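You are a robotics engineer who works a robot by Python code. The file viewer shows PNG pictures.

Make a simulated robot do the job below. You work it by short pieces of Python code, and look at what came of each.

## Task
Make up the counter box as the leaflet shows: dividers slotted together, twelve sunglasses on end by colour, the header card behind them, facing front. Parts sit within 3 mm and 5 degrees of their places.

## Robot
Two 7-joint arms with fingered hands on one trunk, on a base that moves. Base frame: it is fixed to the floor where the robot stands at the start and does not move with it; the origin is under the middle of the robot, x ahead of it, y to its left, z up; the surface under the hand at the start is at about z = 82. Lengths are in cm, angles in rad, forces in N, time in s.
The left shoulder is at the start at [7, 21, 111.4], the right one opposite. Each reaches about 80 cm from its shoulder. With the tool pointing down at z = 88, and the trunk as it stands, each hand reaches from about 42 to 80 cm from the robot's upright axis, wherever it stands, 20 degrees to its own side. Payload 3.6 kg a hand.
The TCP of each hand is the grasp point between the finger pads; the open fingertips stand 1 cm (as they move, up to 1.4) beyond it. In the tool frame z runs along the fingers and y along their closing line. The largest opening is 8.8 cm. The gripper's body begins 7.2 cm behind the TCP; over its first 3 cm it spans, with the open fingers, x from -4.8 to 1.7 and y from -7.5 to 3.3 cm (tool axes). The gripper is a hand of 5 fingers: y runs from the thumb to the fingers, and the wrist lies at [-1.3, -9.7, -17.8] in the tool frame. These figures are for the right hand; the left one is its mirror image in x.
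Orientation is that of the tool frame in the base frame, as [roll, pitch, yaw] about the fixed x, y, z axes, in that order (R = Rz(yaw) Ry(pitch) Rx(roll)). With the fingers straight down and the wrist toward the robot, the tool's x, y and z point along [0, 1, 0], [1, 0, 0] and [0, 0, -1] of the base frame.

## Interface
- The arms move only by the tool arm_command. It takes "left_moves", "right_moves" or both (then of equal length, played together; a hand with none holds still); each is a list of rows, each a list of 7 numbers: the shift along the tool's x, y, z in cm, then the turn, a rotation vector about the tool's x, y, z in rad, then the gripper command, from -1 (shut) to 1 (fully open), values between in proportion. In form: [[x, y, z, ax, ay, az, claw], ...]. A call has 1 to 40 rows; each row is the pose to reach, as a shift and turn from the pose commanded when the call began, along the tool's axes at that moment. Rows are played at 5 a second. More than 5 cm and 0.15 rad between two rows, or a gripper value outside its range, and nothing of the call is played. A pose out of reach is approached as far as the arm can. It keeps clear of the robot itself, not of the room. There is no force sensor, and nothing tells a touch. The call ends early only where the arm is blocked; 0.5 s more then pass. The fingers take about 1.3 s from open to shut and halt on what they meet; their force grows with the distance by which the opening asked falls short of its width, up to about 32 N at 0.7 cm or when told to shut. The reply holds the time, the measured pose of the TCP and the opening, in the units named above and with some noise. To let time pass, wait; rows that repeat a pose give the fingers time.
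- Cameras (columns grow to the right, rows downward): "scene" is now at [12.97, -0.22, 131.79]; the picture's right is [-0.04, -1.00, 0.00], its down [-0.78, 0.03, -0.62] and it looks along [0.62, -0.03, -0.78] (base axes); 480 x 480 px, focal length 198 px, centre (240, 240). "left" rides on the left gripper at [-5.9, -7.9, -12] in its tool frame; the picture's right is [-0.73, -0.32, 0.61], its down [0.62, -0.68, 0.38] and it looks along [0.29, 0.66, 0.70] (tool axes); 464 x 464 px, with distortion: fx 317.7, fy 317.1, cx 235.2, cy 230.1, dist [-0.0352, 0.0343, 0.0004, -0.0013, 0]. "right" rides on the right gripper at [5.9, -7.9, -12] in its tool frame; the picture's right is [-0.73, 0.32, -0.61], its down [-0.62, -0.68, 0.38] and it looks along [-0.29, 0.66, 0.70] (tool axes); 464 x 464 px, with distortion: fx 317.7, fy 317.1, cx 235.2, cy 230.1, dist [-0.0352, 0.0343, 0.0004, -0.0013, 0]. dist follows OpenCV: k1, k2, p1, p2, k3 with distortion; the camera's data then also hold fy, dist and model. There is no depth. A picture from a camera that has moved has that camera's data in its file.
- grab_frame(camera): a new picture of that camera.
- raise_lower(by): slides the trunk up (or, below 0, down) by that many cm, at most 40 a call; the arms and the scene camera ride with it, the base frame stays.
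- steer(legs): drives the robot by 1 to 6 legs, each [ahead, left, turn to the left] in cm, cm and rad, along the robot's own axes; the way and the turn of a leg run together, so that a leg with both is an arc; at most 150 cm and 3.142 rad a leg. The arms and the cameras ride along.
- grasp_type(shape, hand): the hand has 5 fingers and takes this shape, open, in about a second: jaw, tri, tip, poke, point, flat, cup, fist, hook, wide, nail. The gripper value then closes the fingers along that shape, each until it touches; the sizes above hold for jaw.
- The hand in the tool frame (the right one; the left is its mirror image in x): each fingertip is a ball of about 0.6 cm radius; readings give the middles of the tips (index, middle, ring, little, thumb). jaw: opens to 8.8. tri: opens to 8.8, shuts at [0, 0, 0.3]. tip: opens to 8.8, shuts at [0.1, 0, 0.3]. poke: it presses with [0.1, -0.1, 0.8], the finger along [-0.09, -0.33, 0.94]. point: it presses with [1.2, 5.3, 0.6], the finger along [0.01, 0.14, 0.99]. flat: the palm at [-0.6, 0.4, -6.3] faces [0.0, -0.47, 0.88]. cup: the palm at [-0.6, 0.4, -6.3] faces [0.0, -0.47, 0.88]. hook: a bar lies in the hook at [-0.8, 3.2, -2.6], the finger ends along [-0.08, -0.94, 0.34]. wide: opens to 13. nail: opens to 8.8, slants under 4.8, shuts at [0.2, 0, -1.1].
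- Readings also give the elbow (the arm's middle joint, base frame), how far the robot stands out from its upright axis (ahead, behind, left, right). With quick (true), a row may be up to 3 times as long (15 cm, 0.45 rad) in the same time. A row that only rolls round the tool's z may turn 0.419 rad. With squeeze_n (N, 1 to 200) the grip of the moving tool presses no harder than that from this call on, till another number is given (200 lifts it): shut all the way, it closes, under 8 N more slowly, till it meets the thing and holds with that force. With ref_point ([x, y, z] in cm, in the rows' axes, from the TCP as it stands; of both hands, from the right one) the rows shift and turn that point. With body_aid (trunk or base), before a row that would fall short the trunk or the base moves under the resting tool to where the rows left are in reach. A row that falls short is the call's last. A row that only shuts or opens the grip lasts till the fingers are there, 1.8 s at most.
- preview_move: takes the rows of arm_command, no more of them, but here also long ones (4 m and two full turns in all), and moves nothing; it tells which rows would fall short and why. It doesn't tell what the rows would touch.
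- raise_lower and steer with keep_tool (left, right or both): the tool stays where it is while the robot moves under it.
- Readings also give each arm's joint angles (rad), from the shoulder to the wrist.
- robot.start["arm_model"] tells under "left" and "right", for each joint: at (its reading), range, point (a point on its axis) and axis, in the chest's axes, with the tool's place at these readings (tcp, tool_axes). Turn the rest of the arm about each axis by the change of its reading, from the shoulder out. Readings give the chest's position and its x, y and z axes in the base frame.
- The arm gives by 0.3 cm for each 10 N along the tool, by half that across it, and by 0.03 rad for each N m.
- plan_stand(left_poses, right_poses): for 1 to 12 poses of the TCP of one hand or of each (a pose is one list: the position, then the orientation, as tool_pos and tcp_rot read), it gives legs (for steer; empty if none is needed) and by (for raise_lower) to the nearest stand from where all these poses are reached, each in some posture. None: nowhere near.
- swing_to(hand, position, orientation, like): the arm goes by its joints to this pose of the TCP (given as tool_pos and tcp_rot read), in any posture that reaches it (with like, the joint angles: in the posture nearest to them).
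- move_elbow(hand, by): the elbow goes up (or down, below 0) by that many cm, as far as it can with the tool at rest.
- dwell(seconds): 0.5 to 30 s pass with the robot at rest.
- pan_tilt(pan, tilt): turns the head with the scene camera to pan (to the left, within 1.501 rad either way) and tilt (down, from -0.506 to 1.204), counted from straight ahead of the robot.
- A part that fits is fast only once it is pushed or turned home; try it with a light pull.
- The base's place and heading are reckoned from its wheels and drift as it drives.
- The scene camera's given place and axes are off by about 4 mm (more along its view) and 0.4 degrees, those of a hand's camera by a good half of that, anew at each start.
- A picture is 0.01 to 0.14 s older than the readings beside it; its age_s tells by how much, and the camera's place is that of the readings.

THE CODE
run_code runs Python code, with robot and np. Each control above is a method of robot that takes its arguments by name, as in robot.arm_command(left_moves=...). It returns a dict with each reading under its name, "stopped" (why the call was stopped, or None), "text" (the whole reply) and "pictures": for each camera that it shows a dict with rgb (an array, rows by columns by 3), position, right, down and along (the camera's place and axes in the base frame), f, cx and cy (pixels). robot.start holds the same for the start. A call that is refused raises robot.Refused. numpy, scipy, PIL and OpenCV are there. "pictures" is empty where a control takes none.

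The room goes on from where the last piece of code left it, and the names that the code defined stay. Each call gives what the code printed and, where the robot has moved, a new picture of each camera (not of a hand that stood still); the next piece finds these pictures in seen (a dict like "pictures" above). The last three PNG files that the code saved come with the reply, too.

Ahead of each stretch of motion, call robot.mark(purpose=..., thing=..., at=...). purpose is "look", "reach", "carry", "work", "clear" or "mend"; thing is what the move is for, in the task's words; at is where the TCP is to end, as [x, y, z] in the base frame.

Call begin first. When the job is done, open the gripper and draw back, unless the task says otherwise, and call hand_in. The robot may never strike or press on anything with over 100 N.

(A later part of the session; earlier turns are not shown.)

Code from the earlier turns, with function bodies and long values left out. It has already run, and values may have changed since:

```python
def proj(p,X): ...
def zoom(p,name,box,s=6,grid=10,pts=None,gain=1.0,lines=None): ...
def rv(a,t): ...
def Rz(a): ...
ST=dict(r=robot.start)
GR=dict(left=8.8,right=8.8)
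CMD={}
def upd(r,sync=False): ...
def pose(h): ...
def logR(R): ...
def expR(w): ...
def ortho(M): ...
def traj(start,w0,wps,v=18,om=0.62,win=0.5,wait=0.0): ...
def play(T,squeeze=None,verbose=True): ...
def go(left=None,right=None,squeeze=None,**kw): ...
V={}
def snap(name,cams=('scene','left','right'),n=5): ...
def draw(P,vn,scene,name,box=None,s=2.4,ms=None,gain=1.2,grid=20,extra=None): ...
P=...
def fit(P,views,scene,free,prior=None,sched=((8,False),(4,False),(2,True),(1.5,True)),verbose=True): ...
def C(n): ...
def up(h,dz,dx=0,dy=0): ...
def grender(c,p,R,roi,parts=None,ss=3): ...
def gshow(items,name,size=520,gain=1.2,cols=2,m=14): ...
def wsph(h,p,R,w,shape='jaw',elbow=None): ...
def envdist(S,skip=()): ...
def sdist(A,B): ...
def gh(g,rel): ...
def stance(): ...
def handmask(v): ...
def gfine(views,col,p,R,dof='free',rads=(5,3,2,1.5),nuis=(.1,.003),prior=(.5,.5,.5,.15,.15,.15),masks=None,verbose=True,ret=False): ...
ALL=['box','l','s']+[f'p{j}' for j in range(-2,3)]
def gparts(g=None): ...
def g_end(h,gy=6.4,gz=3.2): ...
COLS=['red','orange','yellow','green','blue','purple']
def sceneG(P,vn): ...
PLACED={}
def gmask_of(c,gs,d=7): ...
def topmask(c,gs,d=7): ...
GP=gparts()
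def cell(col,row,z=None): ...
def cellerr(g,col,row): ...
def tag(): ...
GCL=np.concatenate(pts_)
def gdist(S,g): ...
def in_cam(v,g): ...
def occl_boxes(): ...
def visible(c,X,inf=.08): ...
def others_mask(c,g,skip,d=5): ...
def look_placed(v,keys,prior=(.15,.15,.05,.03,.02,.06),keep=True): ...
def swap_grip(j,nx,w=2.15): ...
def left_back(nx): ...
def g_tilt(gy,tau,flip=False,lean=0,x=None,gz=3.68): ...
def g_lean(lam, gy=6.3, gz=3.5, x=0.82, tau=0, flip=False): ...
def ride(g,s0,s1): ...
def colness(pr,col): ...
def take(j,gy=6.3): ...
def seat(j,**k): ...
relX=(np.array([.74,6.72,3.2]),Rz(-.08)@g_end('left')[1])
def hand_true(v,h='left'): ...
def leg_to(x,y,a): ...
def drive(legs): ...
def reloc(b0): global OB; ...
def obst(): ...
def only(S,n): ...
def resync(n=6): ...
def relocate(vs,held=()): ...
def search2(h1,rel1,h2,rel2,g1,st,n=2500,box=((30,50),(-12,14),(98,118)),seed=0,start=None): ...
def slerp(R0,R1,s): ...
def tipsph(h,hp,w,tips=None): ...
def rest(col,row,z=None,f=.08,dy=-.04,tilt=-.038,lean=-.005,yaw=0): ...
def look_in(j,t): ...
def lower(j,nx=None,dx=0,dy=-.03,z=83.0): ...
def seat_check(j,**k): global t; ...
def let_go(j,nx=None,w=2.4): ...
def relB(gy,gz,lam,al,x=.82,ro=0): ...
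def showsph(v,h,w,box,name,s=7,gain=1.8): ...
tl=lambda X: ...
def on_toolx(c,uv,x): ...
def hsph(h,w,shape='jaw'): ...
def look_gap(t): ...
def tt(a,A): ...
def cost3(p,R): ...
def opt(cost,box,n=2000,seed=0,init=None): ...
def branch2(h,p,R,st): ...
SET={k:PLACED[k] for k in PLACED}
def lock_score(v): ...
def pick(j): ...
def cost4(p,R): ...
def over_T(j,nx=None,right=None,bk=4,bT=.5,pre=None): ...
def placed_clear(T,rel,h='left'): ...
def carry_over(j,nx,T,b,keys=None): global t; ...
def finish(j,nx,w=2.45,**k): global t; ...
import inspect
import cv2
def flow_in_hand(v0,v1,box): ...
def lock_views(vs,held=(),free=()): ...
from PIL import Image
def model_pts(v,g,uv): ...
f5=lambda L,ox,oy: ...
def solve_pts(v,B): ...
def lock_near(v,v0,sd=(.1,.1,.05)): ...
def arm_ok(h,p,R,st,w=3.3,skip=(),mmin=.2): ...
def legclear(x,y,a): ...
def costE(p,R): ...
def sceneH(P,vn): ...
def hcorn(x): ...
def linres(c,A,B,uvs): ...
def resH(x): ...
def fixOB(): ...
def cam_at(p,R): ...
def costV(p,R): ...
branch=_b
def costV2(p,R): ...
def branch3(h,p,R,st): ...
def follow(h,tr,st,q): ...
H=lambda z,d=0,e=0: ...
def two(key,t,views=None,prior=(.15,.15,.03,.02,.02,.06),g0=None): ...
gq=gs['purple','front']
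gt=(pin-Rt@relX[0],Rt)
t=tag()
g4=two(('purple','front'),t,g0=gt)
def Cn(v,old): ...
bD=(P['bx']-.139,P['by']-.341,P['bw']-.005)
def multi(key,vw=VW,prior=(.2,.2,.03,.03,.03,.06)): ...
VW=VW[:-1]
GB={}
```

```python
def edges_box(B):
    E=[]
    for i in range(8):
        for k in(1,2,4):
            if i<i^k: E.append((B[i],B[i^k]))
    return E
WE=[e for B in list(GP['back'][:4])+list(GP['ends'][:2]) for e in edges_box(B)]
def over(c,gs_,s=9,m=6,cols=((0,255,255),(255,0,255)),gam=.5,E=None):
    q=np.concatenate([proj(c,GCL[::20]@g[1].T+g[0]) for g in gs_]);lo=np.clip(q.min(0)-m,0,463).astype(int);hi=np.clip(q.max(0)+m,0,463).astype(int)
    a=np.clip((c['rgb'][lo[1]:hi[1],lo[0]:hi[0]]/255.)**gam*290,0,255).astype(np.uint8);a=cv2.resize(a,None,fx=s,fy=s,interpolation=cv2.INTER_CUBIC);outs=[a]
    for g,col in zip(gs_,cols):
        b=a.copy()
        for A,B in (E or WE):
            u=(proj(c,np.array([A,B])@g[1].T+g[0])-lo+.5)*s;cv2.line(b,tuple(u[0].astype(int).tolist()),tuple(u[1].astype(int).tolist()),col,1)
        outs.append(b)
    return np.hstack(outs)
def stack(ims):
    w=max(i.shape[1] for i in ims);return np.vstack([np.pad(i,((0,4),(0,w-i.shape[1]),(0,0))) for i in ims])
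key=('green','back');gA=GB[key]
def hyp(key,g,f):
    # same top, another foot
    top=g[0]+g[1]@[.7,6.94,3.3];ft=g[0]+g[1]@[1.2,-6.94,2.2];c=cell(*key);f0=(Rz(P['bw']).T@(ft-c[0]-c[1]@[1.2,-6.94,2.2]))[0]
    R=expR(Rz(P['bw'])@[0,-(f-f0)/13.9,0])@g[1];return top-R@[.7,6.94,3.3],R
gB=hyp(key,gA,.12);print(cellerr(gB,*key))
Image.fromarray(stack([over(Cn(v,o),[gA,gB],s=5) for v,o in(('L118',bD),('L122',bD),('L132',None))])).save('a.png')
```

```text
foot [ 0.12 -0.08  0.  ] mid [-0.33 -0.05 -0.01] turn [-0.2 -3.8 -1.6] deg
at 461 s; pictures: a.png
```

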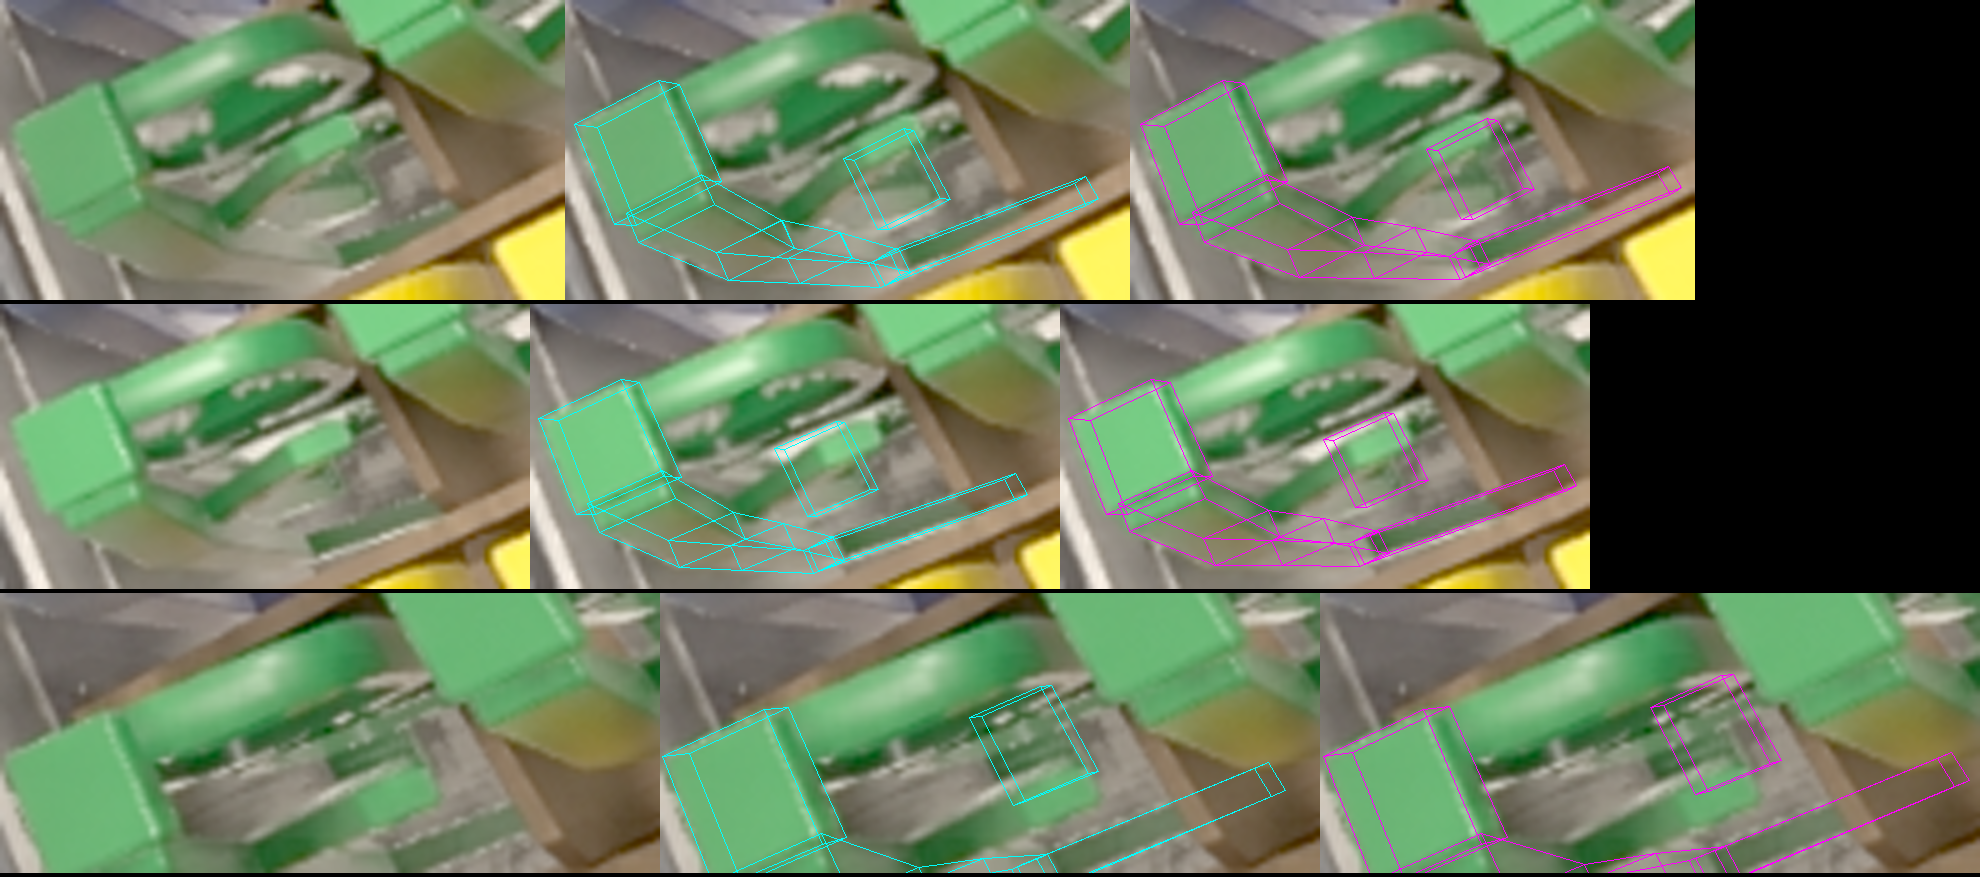

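```python
def footview(key,g,v,o,s=9,r=19):
    c=Cn(v,o);F=np.array([[0,-6.15,2.7],[1.31,-6.15,2.7]]);K=np.array([[2.05,-2.34,3.13],[2.43,-2.34,3.13]])
    q0=proj(c,np.array([[1.2,-5.5,2.9]])@g[1].T+g[0])[0];lo=np.clip(q0-r,0,464-2*r).astype(int)
    a=np.clip((c['rgb'][lo[1]:lo[1]+2*r,lo[0]:lo[0]+2*r]/255.),0,1);l,h=np.percentile(a,2),np.percentile(a,85);a=(np.clip((a-l*.7)/(h*1.25-l*.7),0,1)**.8*255).astype(np.uint8);a=cv2.resize(a,None,fx=s,fy=s,interpolation=cv2.INTER_CUBIC);b=a.copy()
    for f,col in((0,(255,0,255)),(.3,(255,255,0)),(.6,(0,255,255))):
        gg=hyp(key,g,f)
        for E in(F,K):
            u=(proj(c,E@gg[1].T+gg[0])-lo+.5)*s;cv2.line(b,tuple(u[0].astype(int).tolist()),tuple(u[1].astype(int).tolist()),col,1)
    cv2.putText(a,f'{key[0]} {key[1]} {v}',(3,14),0,.5,(255,255,255),1);return np.hstack([a,b])
def grid2(ims,n=2):
    ims=ims+[ims[0]*0]*(-len(ims)%n);return np.vstack([np.hstack(ims[i:i+n]) for i in range(0,len(ims),n)])
for k in(('green','front'),('blue','front'),('purple','front')): GB[k]=two(k,'132') if k[0]!='purple' else g4
L=[(('green','back'),'L118',bD),(('green','back'),'L132',None),(('blue','back'),'L127',None),(('blue','back'),'L132',None),(('purple','back'),'L132',None),(('purple','back'),'L127',None),(('yellow','back'),'L109',bD),(('orange','back'),'L104',bD)]
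Image.fromarray(grid2([footview(k,GB[k],v,o) for k,v,o in L])).save('a.png')
L=[(('yellow','front'),'L109',bD),(('yellow','front'),'L118',bD),(('orange','front'),'L104',bD),(('orange','front'),'L109',bD),(('red','front'),'L104',bD),(('green','front'),'L118',bD),(('blue','front'),'L132',None),(('green','front'),'L132',None)]
Image.fromarray(grid2([footview(k,GB[k],v,o) for k,v,o in L])).save('b.png')
```

```text
('green', 'front') foot [ 0.13  0.02 -0.02] mid [-0.14  0.01 -0.03] turn [ 0.1 -2.2 -0.4] deg total 2.3
('blue', 'front') foot [ 0.12 -0.13 -0.02] mid [-0.17  0.08 -0.03] turn [-1.7 -2.4  1.2] deg total 3.1
at 461 s; pictures: a.png, b.png
```

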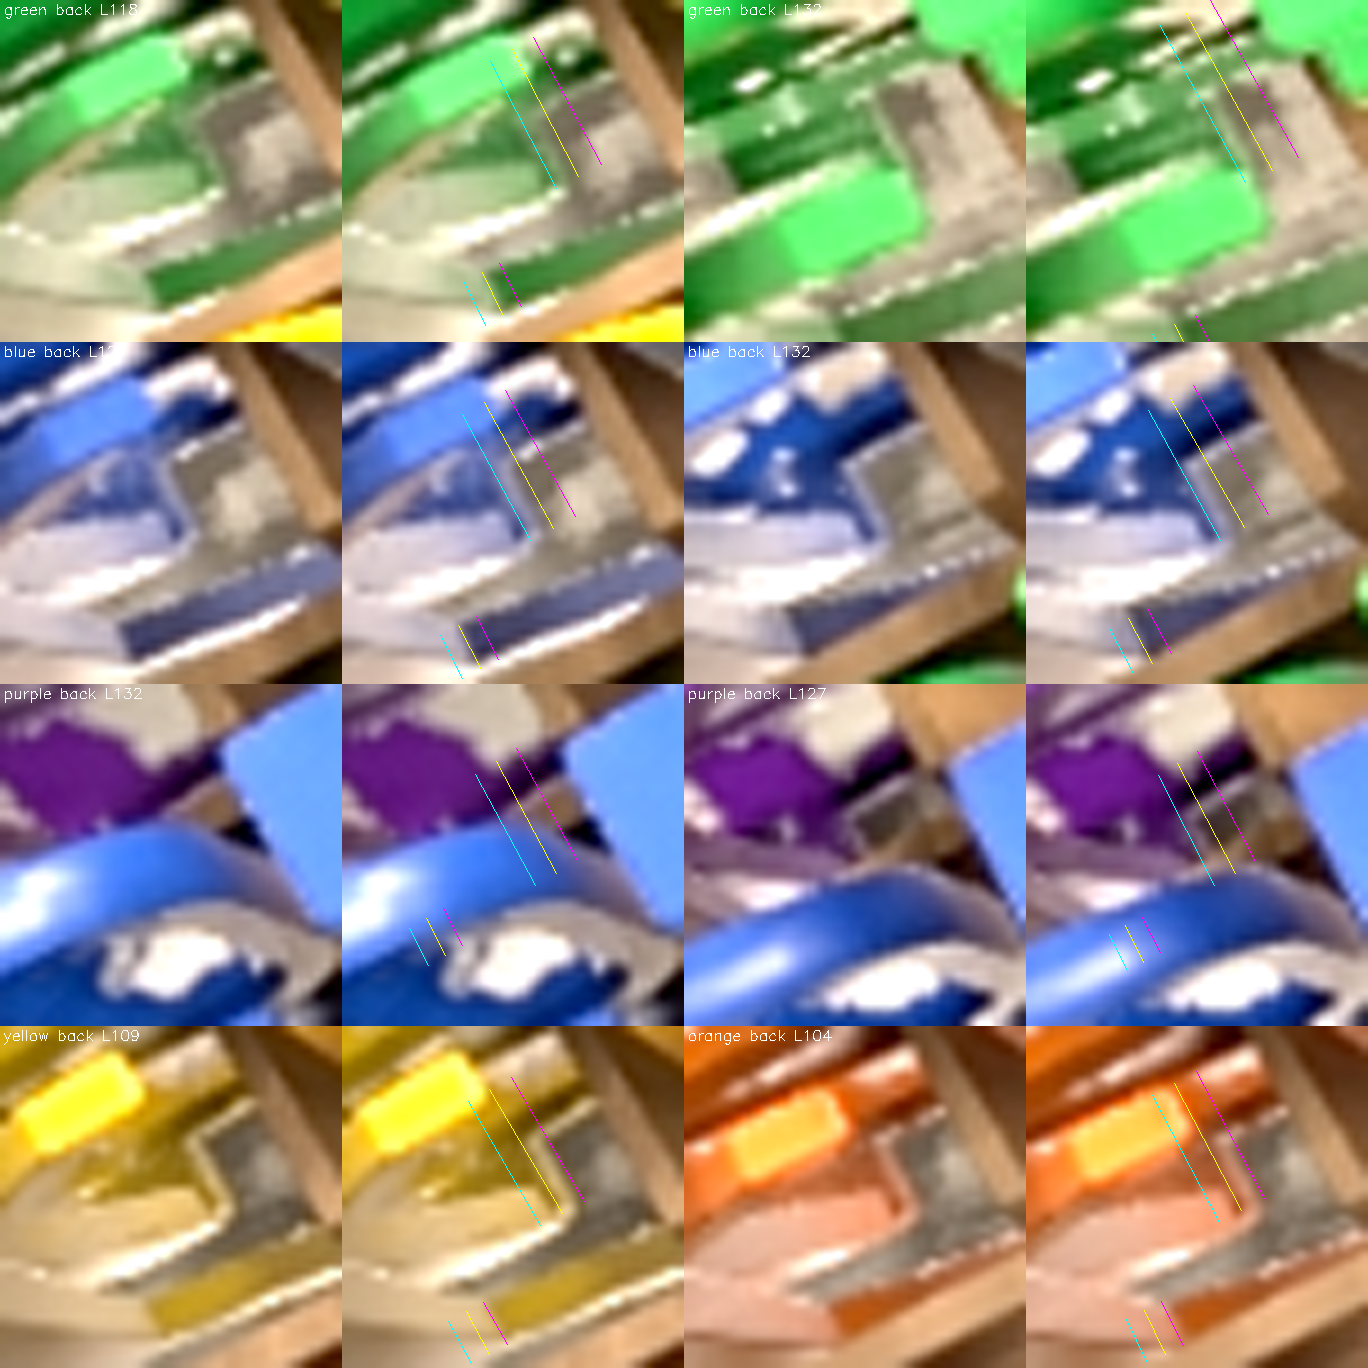

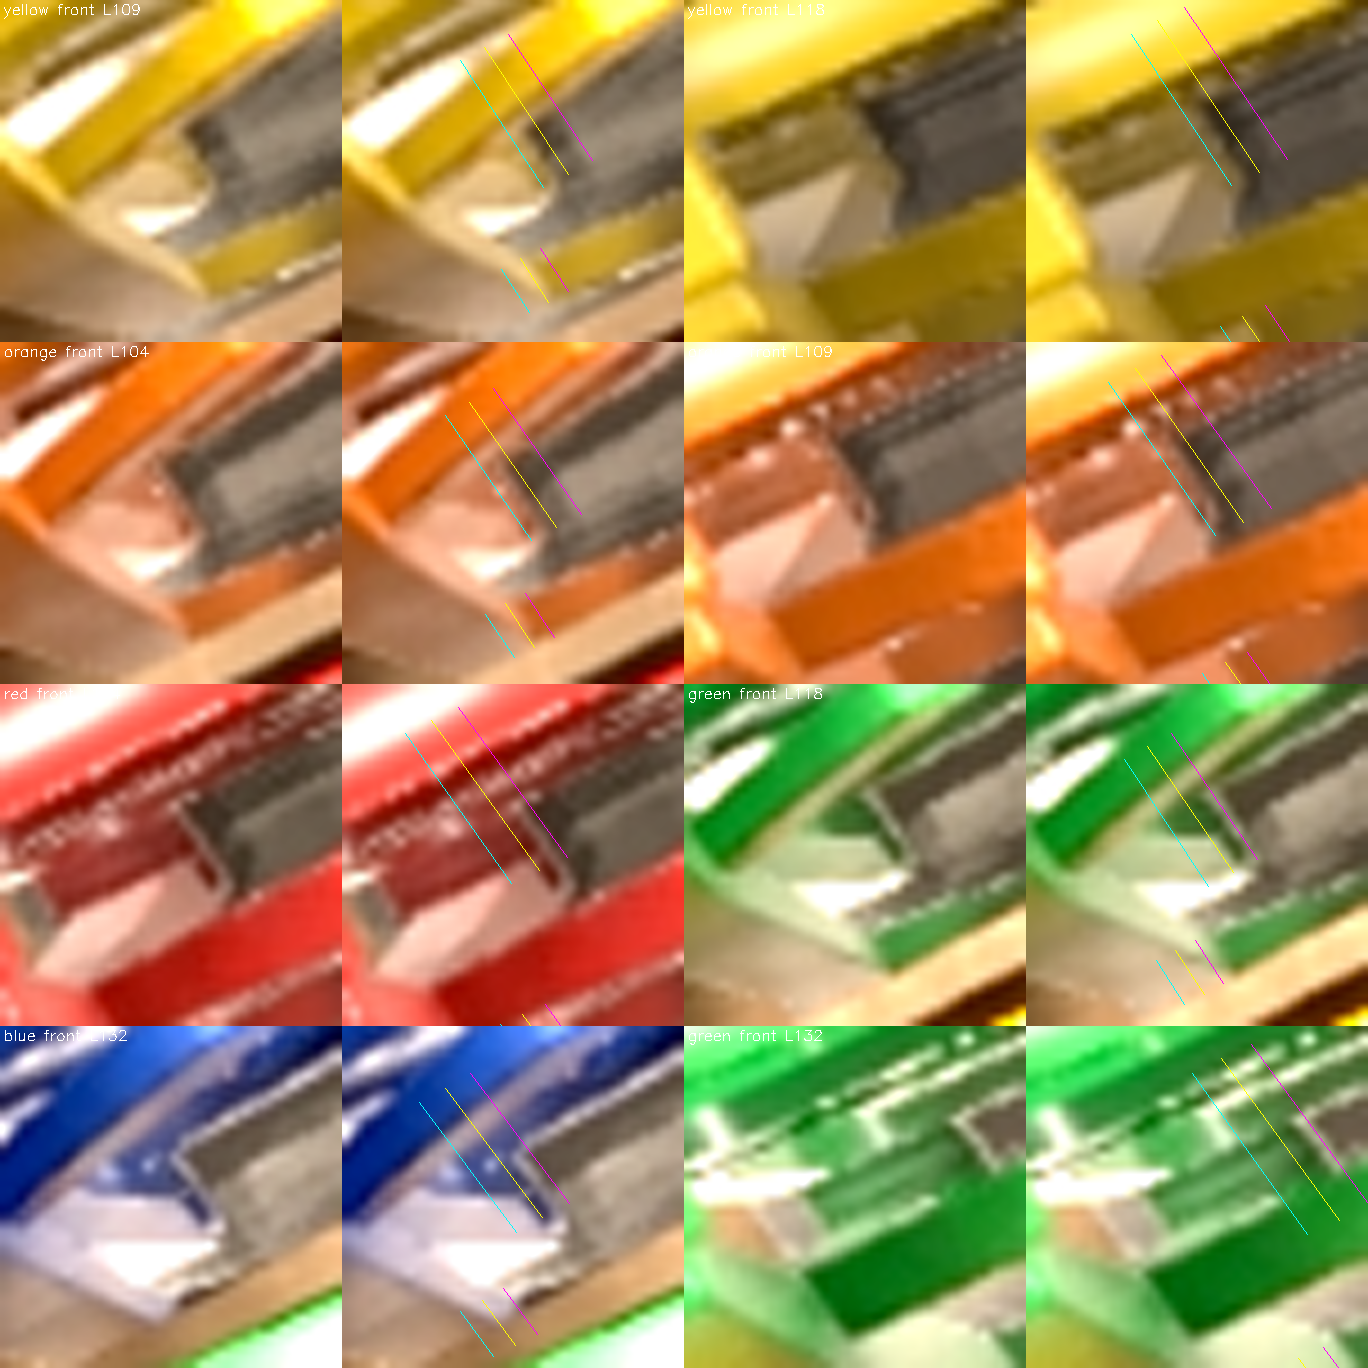

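```python
def angs(key,v,o):
    c=Cn(v,o);g=GB[key];F=g[0]+g[1]@[.9,-6.15,2.7];d=c['position']-F;q=proj(c,F[None])[0]
    return v,q.round().tolist(),(d[:2]/d[2]).round(2).tolist()
for key in(('red','back'),('purple','front')):
    print(key,[angs(key,v,bD if int(v[1:])<123 else None) for v in V if v[0]=='L' and v[1:].isdigit() and int(v[1:])>=97 and abs(angs(key,v,bD)[2][1])<.35])
print([ (v,round(P.get(v+'_0',9),2)) for v in V if v[0]=='L' and v[1:].isdigit() and 92<=int(v[1:])<=104])
```

```text
('red', 'back') [('L97', [-42296.0, -5608.0], [-0.13, -0.3]), ('L98', [-46754.0, -6277.0], [-0.13, -0.29]), ('L99', [360.0, 406.0], [-0.3, 0.12]), ('L100', [321.0, 402.0], [-0.4, 0.16]), ('L101', [314.0, 404.0], [-0.46, 0.16]), ('L102', [314.0, 404.0], [-0.46, 0.16]), ('L104', [385.0, 446.0], [-0.29, 0.02]), ('L105', [339.0, 464.0], [-0.42, 0.03]), ('L106', [338.0, 463.0], [-0.47, 0.02]), ('L107', [336.0, 463.0], [-0.47, 0.02]), ('L108', [-32476.0, -4273.0], [-0.12, -0.3]), ('L109', [415.0, 500.0], [-0.29, -0.08]), ('L110', [375.0, 534.0], [-0.39, -0.13]), ('L111', [372.0, 542.0], [-0.44, -0.16]), ('L112', [370.0, 532.0], [-0.44, -0.14]), ('L113', [369.0, 535.0], [-0.44, -0.14]), ('L114', [360.0, 531.0], [-0.42, -0.13]), ('L115', [358.0, 539.0], [-0.43, -0.15]), ('L116', [358.0, 539.0], [-0.43, -0.14]), ('L117', [-35243.0, -4686.0], [-0.13, -0.3]), ('L118', [453.0, 568.0], [-0.29, -0.18]), ('L119', [420.0, 642.0], [-0.41, -0.28]), ('L120', [414.0, 641.0], [-0.45, -0.29]), ('L121', [414.0, 640.0], [-0.45, -0.29]), ('L122', [455.0, 544.0], [-0.27, -0.19]), ('L123', [365.0, 270.0], [-0.28, 0.32]), ('L124', [364.0, 269.0], [-0.28, 0.32]), ('L125', [364.0, 269.0], [-0.28, 0.32]), ('L126', [792.0, -3913.0], [0.0, -0.06]), ('L127', [516.0, 675.0], [-0.29, -0.28]), ('L132', [545.0,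 675.0], [-0.31, -0.28])]
('purple', 'front') [('L103', [6393.0, -24617.0], [-0.06, -0.2]), ('L118', [362.0, 314.0], [-0.15, 0.33]), ('L122', [375.0, 305.0], [-0.13, 0.3]), ('L127', [385.0, 345.0], [-0.15, 0.23]), ('L128', [358.0, 322.0], [-0.23, 0.32]), ('L132', [397.0, 325.0], [-0.16, 0.27])]
[('L92', 9), ('L97', 9), ('L98', 9), ('L99', np.float64(0.04)), ('L100', np.float64(-0.0)), ('L101', np.float64(0.14)), ('L102', np.float64(0.17)), ('L103', 9), ('L104', np.float64(0.03))]
at 461 s; pictures: none, as the robot has not moved
```

```python
gP132=two(('purple','front'),'132',g0=gq)
L=[(('red','back'),GB['red','back'],'L99',bD),(('red','back'),GB['red','back'],'L104',bD),(('red','back'),GB['red','back'],'L100',bD),(('red','front'),GB['red','front'],'L99',bD),(('purple','front'),gP132,'L132',None),(('purple','front'),gP132,'L133',None)]
Image.fromarray(grid2([footview(k,g,v,o) for k,g,v,o in L])).save('a.png')
for k,g in GB.items():
    c=cell(*k);T_=np.array([.7,6.94,3.3]);print(k,'top',(Rz(P['bw']).T@(g[0]+g[1]@T_-c[0]-c[1]@T_)).round(2))
```

```text
('purple', 'front') foot [ 0.11 -0.09  0.  ] mid [-0.18 -0.13 -0.  ] turn [ 0.2 -2.4  4.3] deg total 4.9
('red', 'back') top [-0.44 -0.01  0.04]
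('orange', 'back') top [-0.66  0.05  0.03]
('yellow', 'back') top [-0.59 -0.2   0.04]
('green', 'back') top [-0.81 -0.05  0.04]
('blue', 'back') top [-0.76 -0.1   0.05]
('purple', 'back') top [-0.75 -0.18  0.01]
('red', 'front') top [-0.4   0.01  0.02]
('orange', 'front') top [-0.54  0.    0.02]
('yellow', 'front') top [-0.61  0.04  0.03]
('green', 'front') top [-0.41 -0.    0.01]
('blue', 'front') top [-0.45  0.3   0.02]
('purple', 'front') top [-0.54 -0.15  0.04]
at 461 s; pictures: a.png
```

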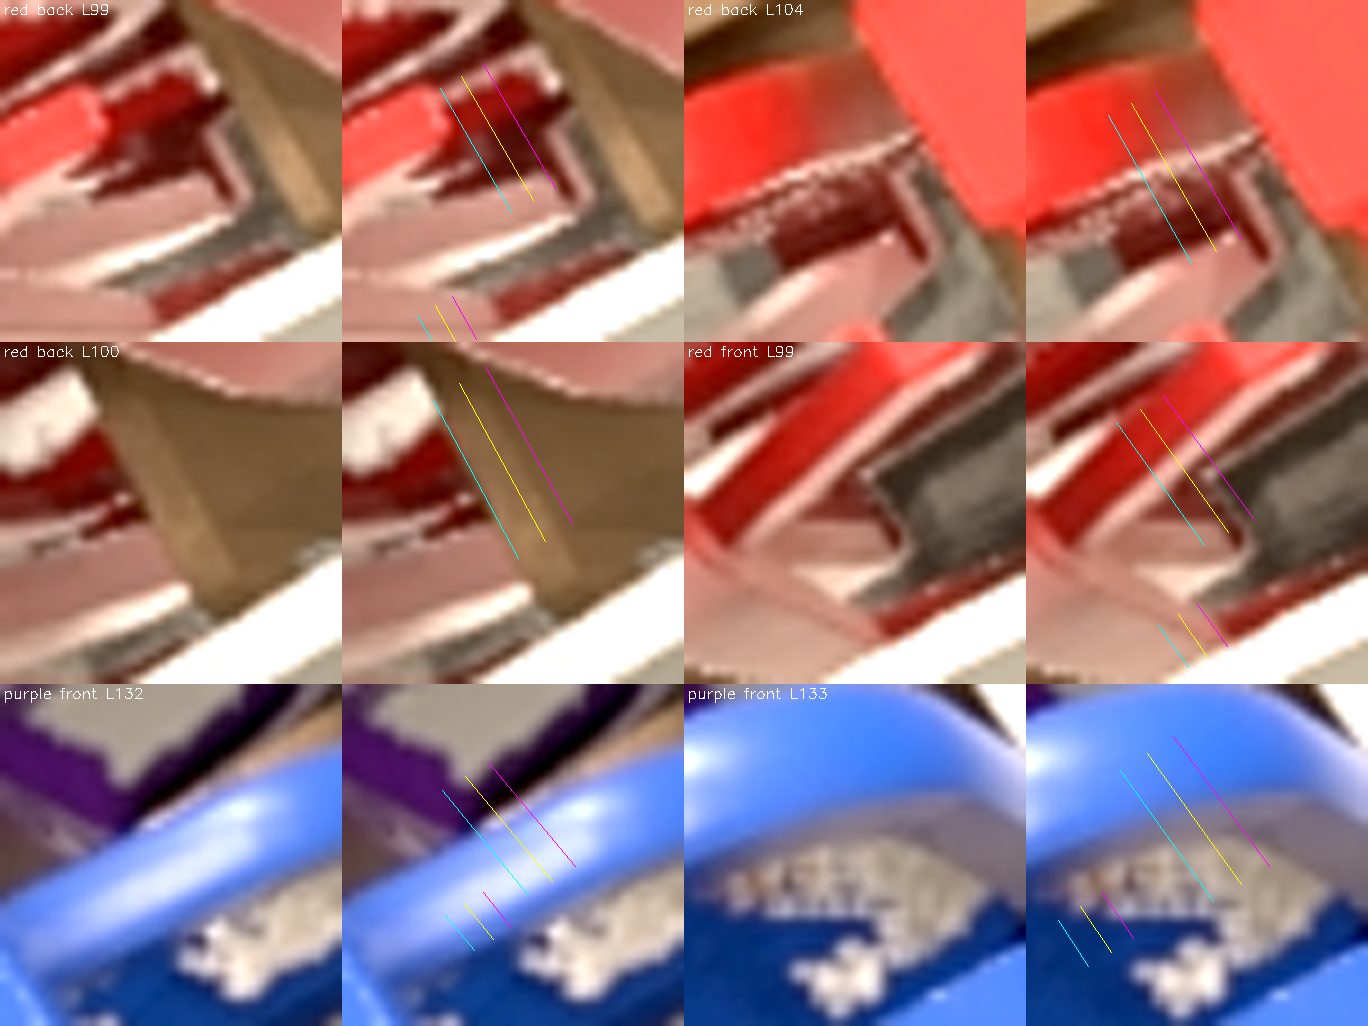

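```python
FT={('red','back'):-.29,('orange','back'):.22,('yellow','back'):.2,('green','back'):.52,('blue','back'):.49,('purple','back'):.47,('red','front'):.09,('orange','front'):.47,('yellow','front'):.52,('green','front'):.05,('blue','front'):.17,('purple','front'):.2}
def total(g,key): return round(float(np.degrees(np.linalg.norm(logR(g[1]@cell(*key)[1].T)))),1)
for k,f_ in FT.items():
    PLACED[k]=SET[k]=hyp(k,GB[k],f_);print(k,cellerr(SET[k],*k),total(SET[k],k))
relY=(np.array([.76,6.58,3.2]),relX[1])
def squared(g,key):
    """the pair as the closing fingers will leave it: no yaw, no sideways lean, same top and same forward lean"""
    c=cell(*key);Qb=Rz(P['bw']);a=Qb.T@logR(g[1]@c[1].T);R=expR(Qb@[0,a[1],0])@c[1];pin=g[0]+g[1]@relY[0];return pin-R@relY[0],R
FIX=[('yellow','front'),('red','back'),('green','back'),('blue','back'),('purple','back')]
st=stance()
for k in FIX:
    hp=gh(squared(SET[k],k),relY);m,q,e=branch('left',*hp,st)
    for w in(2.1,):
        S=wsph('left',*hp,w,'tri',e);print(k,hp[0].round(1),round(m,2),envdist(S,('boxfill',)),round(sdist(S,wsph('right',*CMD['right'],3,'tri')),1),[(kk,gdist(S,g_)) for kk,g_ in SET.items() if gdist(S,g_)[0]<.9])
```

```text
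('red', 'back') foot [-0.29 -0.23  0.02] mid [-0.37 -0.13  0.02] turn [-0.8 -0.7  1.1] deg 1.5
('orange', 'back') foot [ 0.22  0.03 -0.01] mid [-0.21  0.05 -0.03] turn [-0.1 -3.6 -1.1] deg 3.8
('yellow', 'back') foot [ 0.2 -0.2 -0. ] mid [-0.2  -0.22 -0.02] turn [ 0.1 -3.3  1.8] deg 3.8
('green', 'back') foot [ 0.52 -0.08  0.  ] mid [-0.13 -0.05 -0.03] turn [-0.1 -5.4 -1.6] deg 5.6
('blue', 'back') foot [ 0.49 -0.12  0.  ] mid [-0.13 -0.11 -0.03] turn [-0.1 -5.1 -0.2] deg 5.1
('purple', 'back') foot [ 0.47 -0.12 -0.03] mid [-0.13 -0.14 -0.05] turn [ 0.2 -5.  -1.4] deg 5.2
('red', 'front') foot [ 0.09 -0.16 -0.02] mid [-0.16 -0.09 -0.02] turn [-0.6 -2.1  1.6] deg 2.7
('orange', 'front') foot [ 0.47  0.08 -0.02] mid [-0.04  0.03 -0.04] turn [ 0.3 -4.2  0.7] deg 4.2
('yellow', 'front') foot [ 0.52 -0.25 -0.02] mid [-0.04 -0.09 -0.05] turn [-1.2 -4.6 -1.5] deg 5.0
('green', 'front') foot [ 0.05  0.02 -0.02] mid [-0.18  0.01 -0.03] turn [ 0.1 -1.9 -0.4] deg 1.9
('blue', 'front') foot [ 0.17 -0.13 -0.03] mid [-0.15  0.08 -0.04] turn [-1.7 -2.6  1.2] deg 3.3
('purple', 'front') foot [ 0.2  -0.14 -0.  ] mid [-0.17 -0.14 -0.01] turn [ 0.  -3.  -0.7] deg 3.1
('yellow', 'front') [34.5 23.4 96. ] 0.5 (2.15, 'box:20') 19.9 [(('orange', 'front'), (-0.08, 21)), (('yellow', 'front'), (0.18, 20)), (('green', 'front'), (0.03, 6))]
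('red', 'back') [40.  30.6 96. ] 0.58 (2.17, 'box:20') 23.0 [(('orange', 'back'), (-0.07, 6)), (('red', 'back'), (0.17, 20))]
('green', 'back') [39.7 19.8 96. ] 0.69 (2.17, 'box:20') 14.2 [(('yellow', 'back'), (-0.2, 21)), (('green', 'back'), (0.16, 20)), (('blue', 'back'), (-0.03, 6))]
('blue', 'back') [39.8 16.1 96. ] 0.66 (2.17, 'box:20') 11.0 [(('green', 'back'), (0.01, 21)), (('blue', 'back'), (0.16, 20)), (('purple', 'back'), (0.03, 6))]
('purple', 'back') [39.8 12.4 95.9] 0.58 (2.14, 'box:20') 8.2 [(('blue', 'back'), (0.03, 21)), (('purple', 'back'), (0.16, 20))]
at 461 s; pictures: none, as the robot has not moved
```

```python
_hs=hsph
def hsph(h,w,shape='jaw'):
    L=_hs(h,w,shape)
    if shape=='tri':
        s=1 if h=='right' else -1;L[6]=L[1];L[7]=L[2];L[6,0]=L[7,0]=-s*.75
    return L
def relZ(gy,tl_,gx=.76,gz=3.28): return np.array([gx,gy,gz]),rv([0,0,1],tl_)@g_end('left')[1]
print(relZ(6.72,-.08)[1].round(3),relX[1].round(3))
for gy in(6.7,6.82):
  for tl_ in(0,-.04,-.08):
    for w in(2.0,2.15):
      o=[]
      for k in FIX:
        rel=relZ(gy,tl_);c=cell(*k);g=squared(SET[k],k);S=wsph('left',*gh(g,rel),w,'tri');o.append([gdist(S,g_)[0] for kk,g_ in SET.items() if kk[1]==k[1] and abs(COLS.index(kk[0])-COLS.index(k[0]))<2])
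      print(gy,tl_,w,o)
```

```text
[[ 0.    -0.997 -0.08 ]
 [ 0.     0.08  -0.997]
 [ 1.     0.     0.   ]] [[ 0.    -0.997 -0.08 ]
 [ 0.     0.08  -0.997]
 [ 1.     0.     0.   ]]
6.7 0 2.0 [[0.14, 0.2, 0.48], [0.43, 0.21], [0.03, 0.2, 0.45], [0.25, 0.2, 0.5], [0.24, 0.2]]
6.7 0 2.15 [[0.09, 0.27, 0.45], [0.37, 0.28], [-0.02, 0.27, 0.41], [0.2, 0.28, 0.47], [0.19, 0.27]]
6.7 -0.04 2.0 [[0.08, 0.19, 0.58], [0.49, 0.19], [-0.04, 0.18, 0.55], [0.18, 0.18, 0.6], [0.18, 0.17]]
6.7 -0.04 2.15 [[0.02, 0.26, 0.55], [0.41, 0.26], [-0.1, 0.25, 0.51], [0.13, 0.25, 0.56], [0.13, 0.25]]
6.7 -0.08 2.0 [[0.02, 0.16, 0.63], [0.48, 0.17], [-0.11, 0.16, 0.63], [0.12, 0.16, 0.67], [0.13, 0.15]]
6.7 -0.08 2.15 [[-0.04, 0.24, 0.56], [0.41, 0.24], [-0.17, 0.23, 0.56], [0.06, 0.23, 0.6], [0.07, 0.22]]
6.82 0 2.0 [[0.22, 0.21, 0.59], [0.5, 0.2], [0.11, 0.21, 0.55], [0.31, 0.2, 0.6], [0.3, 0.21]]
6.82 0 2.15 [[0.17, 0.28, 0.56], [0.43, 0.28], [0.07, 0.28, 0.52], [0.26, 0.28, 0.57], [0.25, 0.28]]
6.82 -0.04 2.0 [[0.14, 0.19, 0.65], [0.5, 0.19], [0.03, 0.19, 0.65], [0.25, 0.19, 0.68], [0.24, 0.19]]
6.82 -0.04 2.15 [[0.09, 0.27, 0.57], [0.42, 0.27], [-0.01, 0.27, 0.57], [0.19, 0.27, 0.6], [0.18, 0.27]]
6.82 -0.08 2.0 [[0.08, 0.18, 0.64], [0.5, 0.18], [-0.04, 0.17, 0.65], [0.18, 0.18, 0.67], [0.18, 0.17]]
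6.82 -0.08 2.15 [[0.02, 0.25, 0.57], [0.42, 0.26], [-0.09, 0.24, 0.57], [0.13, 0.25, 0.6], [0.12, 0.24]]
at 461 s; pictures: none, as the robot has not moved
```

```python
relY=relZ(6.74,.05);WF=2.05
def avgpose(h='left',n=5):
    ps=[]
    for i in range(n): upd(robot.grab_frame(camera='scene'));ps.append(pose(h))
    return np.mean([p[0] for p in ps],0),ortho(np.mean([p[1] for p in ps],0))
def top_fit(key,t,g0=None,vs=None):
    g0=g0 or SET[key];vs=vs or ['L'+t]
    return gfine(vs,key[0],*g0,prior=(.15,.15,.03,.008,.004,.04),nuis=(.04,.001),rads=(7,5,3,2,1.5,1.5),masks=[others_mask(C(v),g0,key) for v in vs],verbose=False)
def fix_hover(key,lift=True):
    global t
    hp=gh(squared(SET[key],key),relY);R0=CMD['left'][1]
    w=([dict(p=up('left',1.3),R=R0,v=4),dict(p=up('left',2.8),R=R0,v=9)] if lift else [])+[dict(p=hp[0]+[0,.08,2.8],R=hp[1],w=WF,v=14),dict(p=hp[0]+[0,.08,1.5],R=hp[1],v=6)]
    TL=traj(CMD['left'],GR['left'],w,win=.3)
    print('clear',min(min(gdist(wsph('left',*x[:2],2.3,'tri'),g_)[0] for g_ in SET.values()) for x in TL[2:]))
    robot.mark(purpose='mend',thing=key[0]+' sunglasses',at=hp[0].round(1).tolist())
    play({'left':TL});return fix_look(key,1.5)
def fix_look(key,dz):
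    global t
    t=tag();snap(t,('left',));lock_views(['L'+t]);g=top_fit(key,t);print(key,cellerr(g,*key))
    ht=hand_true('L'+t);want=gh(squared(g,key),relY);e=want[0]+[0,0,dz]-ht[0];print('to go',e.round(2),'true-cmd',(ht[0]-CMD['left'][0]).round(2),'turn',logR(want[1]@ht[1].T).round(3))
    FX.update(key=key,g=g,e=e,ht=ht);gshow([('L'+t,*g)],'a.png',m=25,gain=1.5);return e
FX={}
fix_hover(('yellow','front'))
```

```text
clear 0.66
left at [34.56 23.41 97.54] err [ 0.   -0.09 -0.09] [-0.001 -0.002 -0.004] w 2.12 q [1.35, 0.49, -1.79, 2.07, 1.48, -0.83, -0.57]
L137 [ 0.09  0.15 -0.03] [-0.004  0.    -0.002] [66, 75, 66, 66, 23, 66, 66]
('yellow', 'front') foot [ 0.51  0.   -0.02] mid [-0.06  0.13 -0.05] turn [-1.1 -4.6 -0.2] deg
to go [-0.13  0.03  0.13] true-cmd [ 0.12  0.12 -0.13] turn [-0.001  0.002  0.   ]
at 463 s; pictures: scene, left, a.png
```

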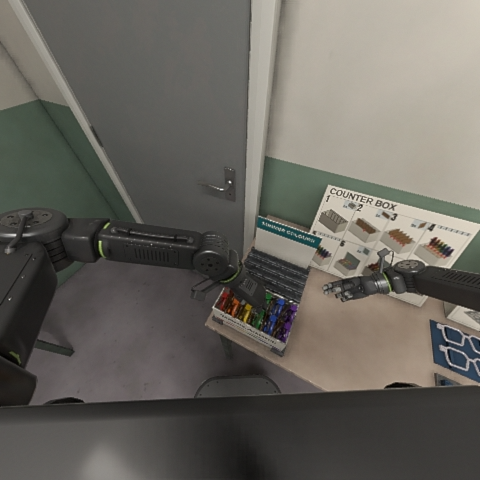

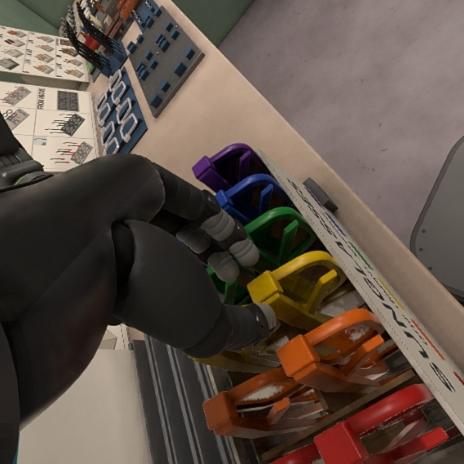

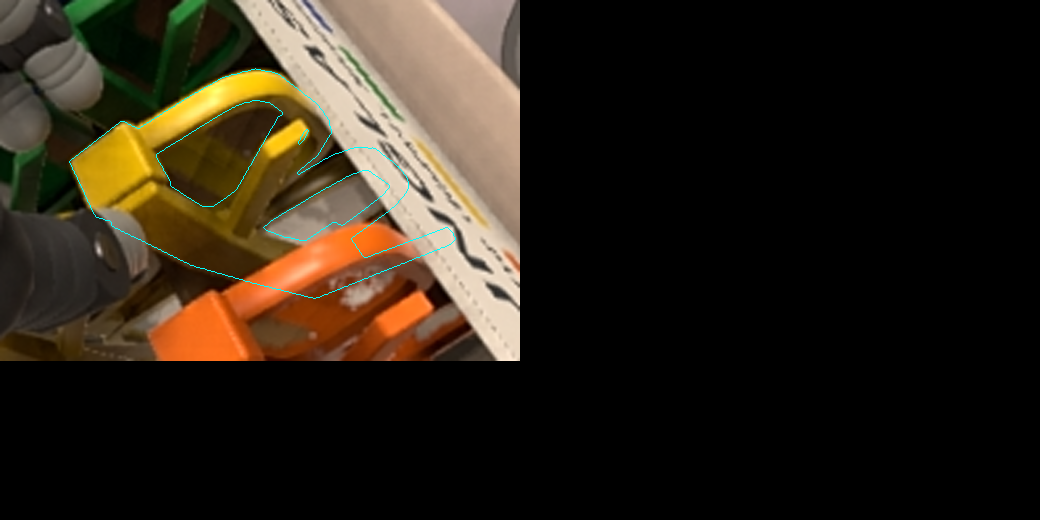

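```python
def ref_shift(v,keys):
    d=[]
    for k in keys:
        try:
            g=top_fit(k,None,vs=[v]);T_=np.array([.7,6.94,3.3]);d.append(g[0]+g[1]@T_-SET[k][0]-SET[k][1]@T_);print('  ',k,d[-1].round(2))
        except Exception as e: print(k,'not seen')
    return np.median(d,0)
print(ref_shift('L'+t,[('orange','front'),('red','front'),('orange','back'),('green','front'),('purple','front')]))
draw(P,'L'+t,sceneG,'b.png',(180,120,464,464),3)
```

```text
('orange', 'front') [-0.01  0.3  -0.  ]
   ('red', 'front') [-0.04  0.31 -0.  ]
   ('orange', 'back') [0.05 0.29 0.  ]
   ('green', 'front') [-0.    0.23 -0.  ]
   ('purple', 'front') [ 0.    0.44 -0.02]
[-0.00270753  0.30460572 -0.00307082]
at 463 s; pictures: b.png
```

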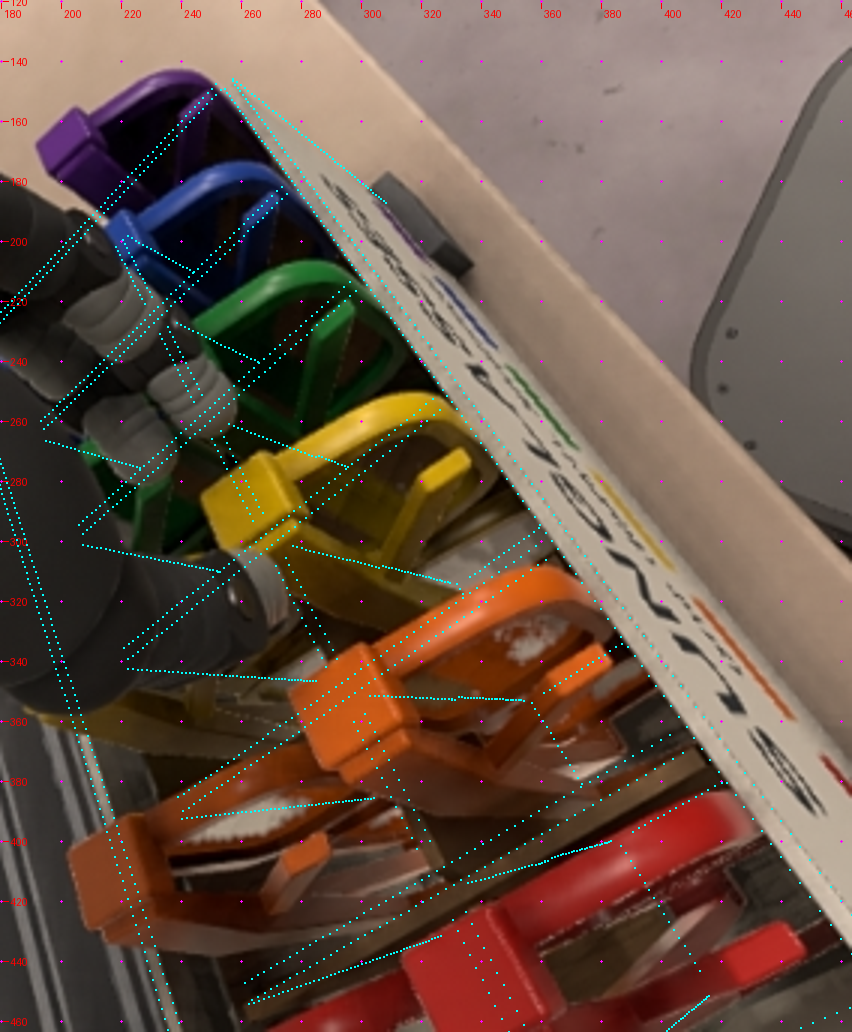

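```python
def lock2(v,skip=None,quiet=True):
    V[v]['mask']=gmask_of(C(v),())|topmask(C(v),PLACED.values());Rc=V[v]['raw'][1]
    for i in range(6): P[f'{v}_{i}']=0
    c=C(v);hm=handmask(c);T_=np.array([.7,6.94,3.3]);ks=[]
    for k,g in SET.items():
        q=proj(c,(g[0]+g[1]@T_)[None])[0]
        if k!=skip and (q>12).all() and (q<450).all() and not hm[int(q[1])-9:int(q[1])+9,int(q[0])-9:int(q[0])+9].any(): ks.append((np.linalg.norm(g[0]-c['position']),k))
    ks=[k for d,k in sorted(ks)[:4]]
    def sh():
        d=np.array([(lambda g:g[0]+g[1]@T_)(top_fit(k,None,vs=[v]))-SET[k][0]-SET[k][1]@T_ for k in ks]);return np.median(d,0),d
    d,_=sh();x0=np.r_[Rc.T@(-d*[1,1,0]),0,0,0]
    for i in range(6): P[f'{v}_{i}']=x0[i]
    fit(P,{v:ALL},sceneG,[],{f'{v}_{i}':(x0[i],.05 if i<3 else .002) for i in range(6)},sched=((3,True),(1.5,True),(1.5,True)),verbose=False)
    d,dd=sh();x=np.array([P[f'{v}_{i}'] for i in range(3)])+Rc.T@(-.6*d*[1,1,0])
    for i in range(3): P[f'{v}_{i}']=x[i]
    print(v,(Rc@x).round(2),np.round([P[f'{v}_{i}'] for i in(3,4,5)],3),'refs',[k[0][0]+k[1][0] for k in ks],dd[:,:2].round(2).tolist(),int(lock_score(v)))
def fix_look(key,dz,new=True):
    global t
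    if new: t=tag();snap(t,('left',))
    lock2('L'+t,key);g=top_fit(key,t);print(key,cellerr(g,*key))
    ht=hand_true('L'+t);want=gh(squared(g,key),relY);e=want[0]+[0,0,dz]-ht[0];print('to go',e.round(2),'true-cmd',(ht[0]-CMD['left'][0]).round(2),'turn',logR(want[1]@ht[1].T).round(3))
    FX.update(key=key,g=g,e=e,ht=ht);gshow([('L'+t,*g)],'a.png',m=25,gain=1.5);return e
key=('yellow','front');e=fix_look(key,1.5,False)
def fix_down(key,e):
    p1=CMD['left'][0]+e*[.8,.7,0];R=CMD['left'][1]
    go(left=[dict(p=p1+[0,0,-.25],R=R,v=3),dict(p=p1+[0,0,-1.5+.7*e[2]],R=R,v=3.5)],win=.2);return fix_look(key,0)
assert np.abs(e).max()<.3
e=fix_down(key,e)
```

```text
L137 [ 0.11 -0.09  0.01] [ 0. -0.  0.] refs ['rf', 'of', 'ob', 'pf'] [[0.01, -0.0], [0.04, -0.01], [0.08, -0.05], [-0.02, 0.07]] 33
('yellow', 'front') foot [ 0.54 -0.31 -0.01] mid [-0.03 -0.19 -0.04] turn [-1.  -4.7 -0.1] deg
to go [-0.1   0.    0.08] true-cmd [ 0.12 -0.19 -0.08] turn [0.001 0.002 0.005]
left at [34.6  23.26 96.54] err [ 0.12 -0.24  0.35] [-0.003 -0.003 -0.001] w 2.11 q [1.33, 0.49, -1.8, 2.06, 1.46, -0.81, -0.58]
L138 [ 0.06 -0.05  0.  ] [-0.     0.001  0.   ] refs ['of', 'ob'] [[-0.01, 0.06], [0.0, 0.01]] 46
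('yellow', 'front') foot [ 0.54 -0.34 -0.01] mid [-0.02 -0.2  -0.04] turn [-1.1 -4.6 -1.6] deg
to go [-0.08  0.08 -0.4 ] true-cmd [ 0.18 -0.28  0.35] turn [0.003 0.003 0.001]
at 464 s; pictures: scene, left, a.png
```

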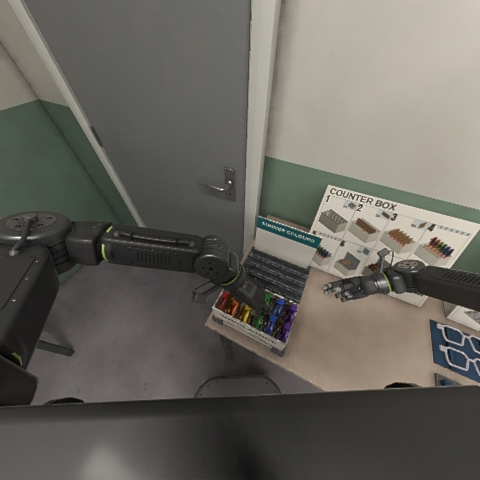

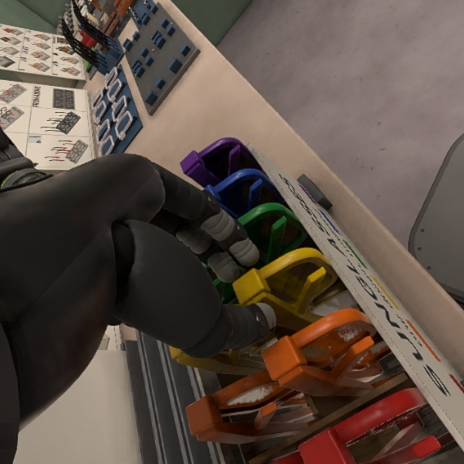

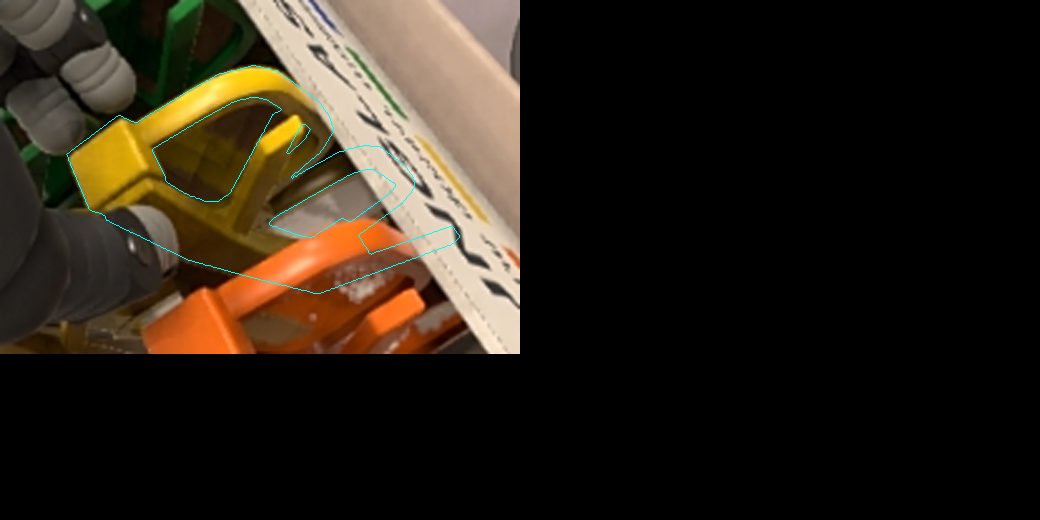

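```python
print(avgpose()[0]-CMD['left'][0],ST['r']['left_fingertips'],V['L137']['tips_left'],ST['r']['chest position'])
S=wsph('left',*FX['ht'],2.11,'tri');print([(kk,gdist(S,g_)) for kk,g_ in SET.items() if gdist(S,g_)[0]<1],envdist(S,('boxfill',)))
zoom(C('L138'),'a.png',(170,190,350,400),5,gain=1.8)
snap('x',('right','scene'));zoom(C('Rx'),'b.png',(0,250,200,464),5,gain=2.2)
```

```text
[ 0.12131113 -0.24019071  0.3545752 ] [[-0.75, 1.59, 0.45], [0.77, 1.61, 0.32], [2.16, -0.6, -4.67], [3.08, -0.7, -5.22], [-0.04, -1.72, 0.21]] [[-0.75, 1.59, 0.45], [0.67, 1.71, 0.44], [2.16, -0.6, -4.67], [3.08, -0.7, -5.22], [-0.04, -1.72, 0.21]] [5.29, 11.27, 128.83]
[(('orange', 'front'), (0.67, 21)), (('yellow', 'front'), (0.18, 20)), (('green', 'front'), (0.45, 0))] (2.7, 'box:0')
at 464 s; pictures: a.png, b.png
```

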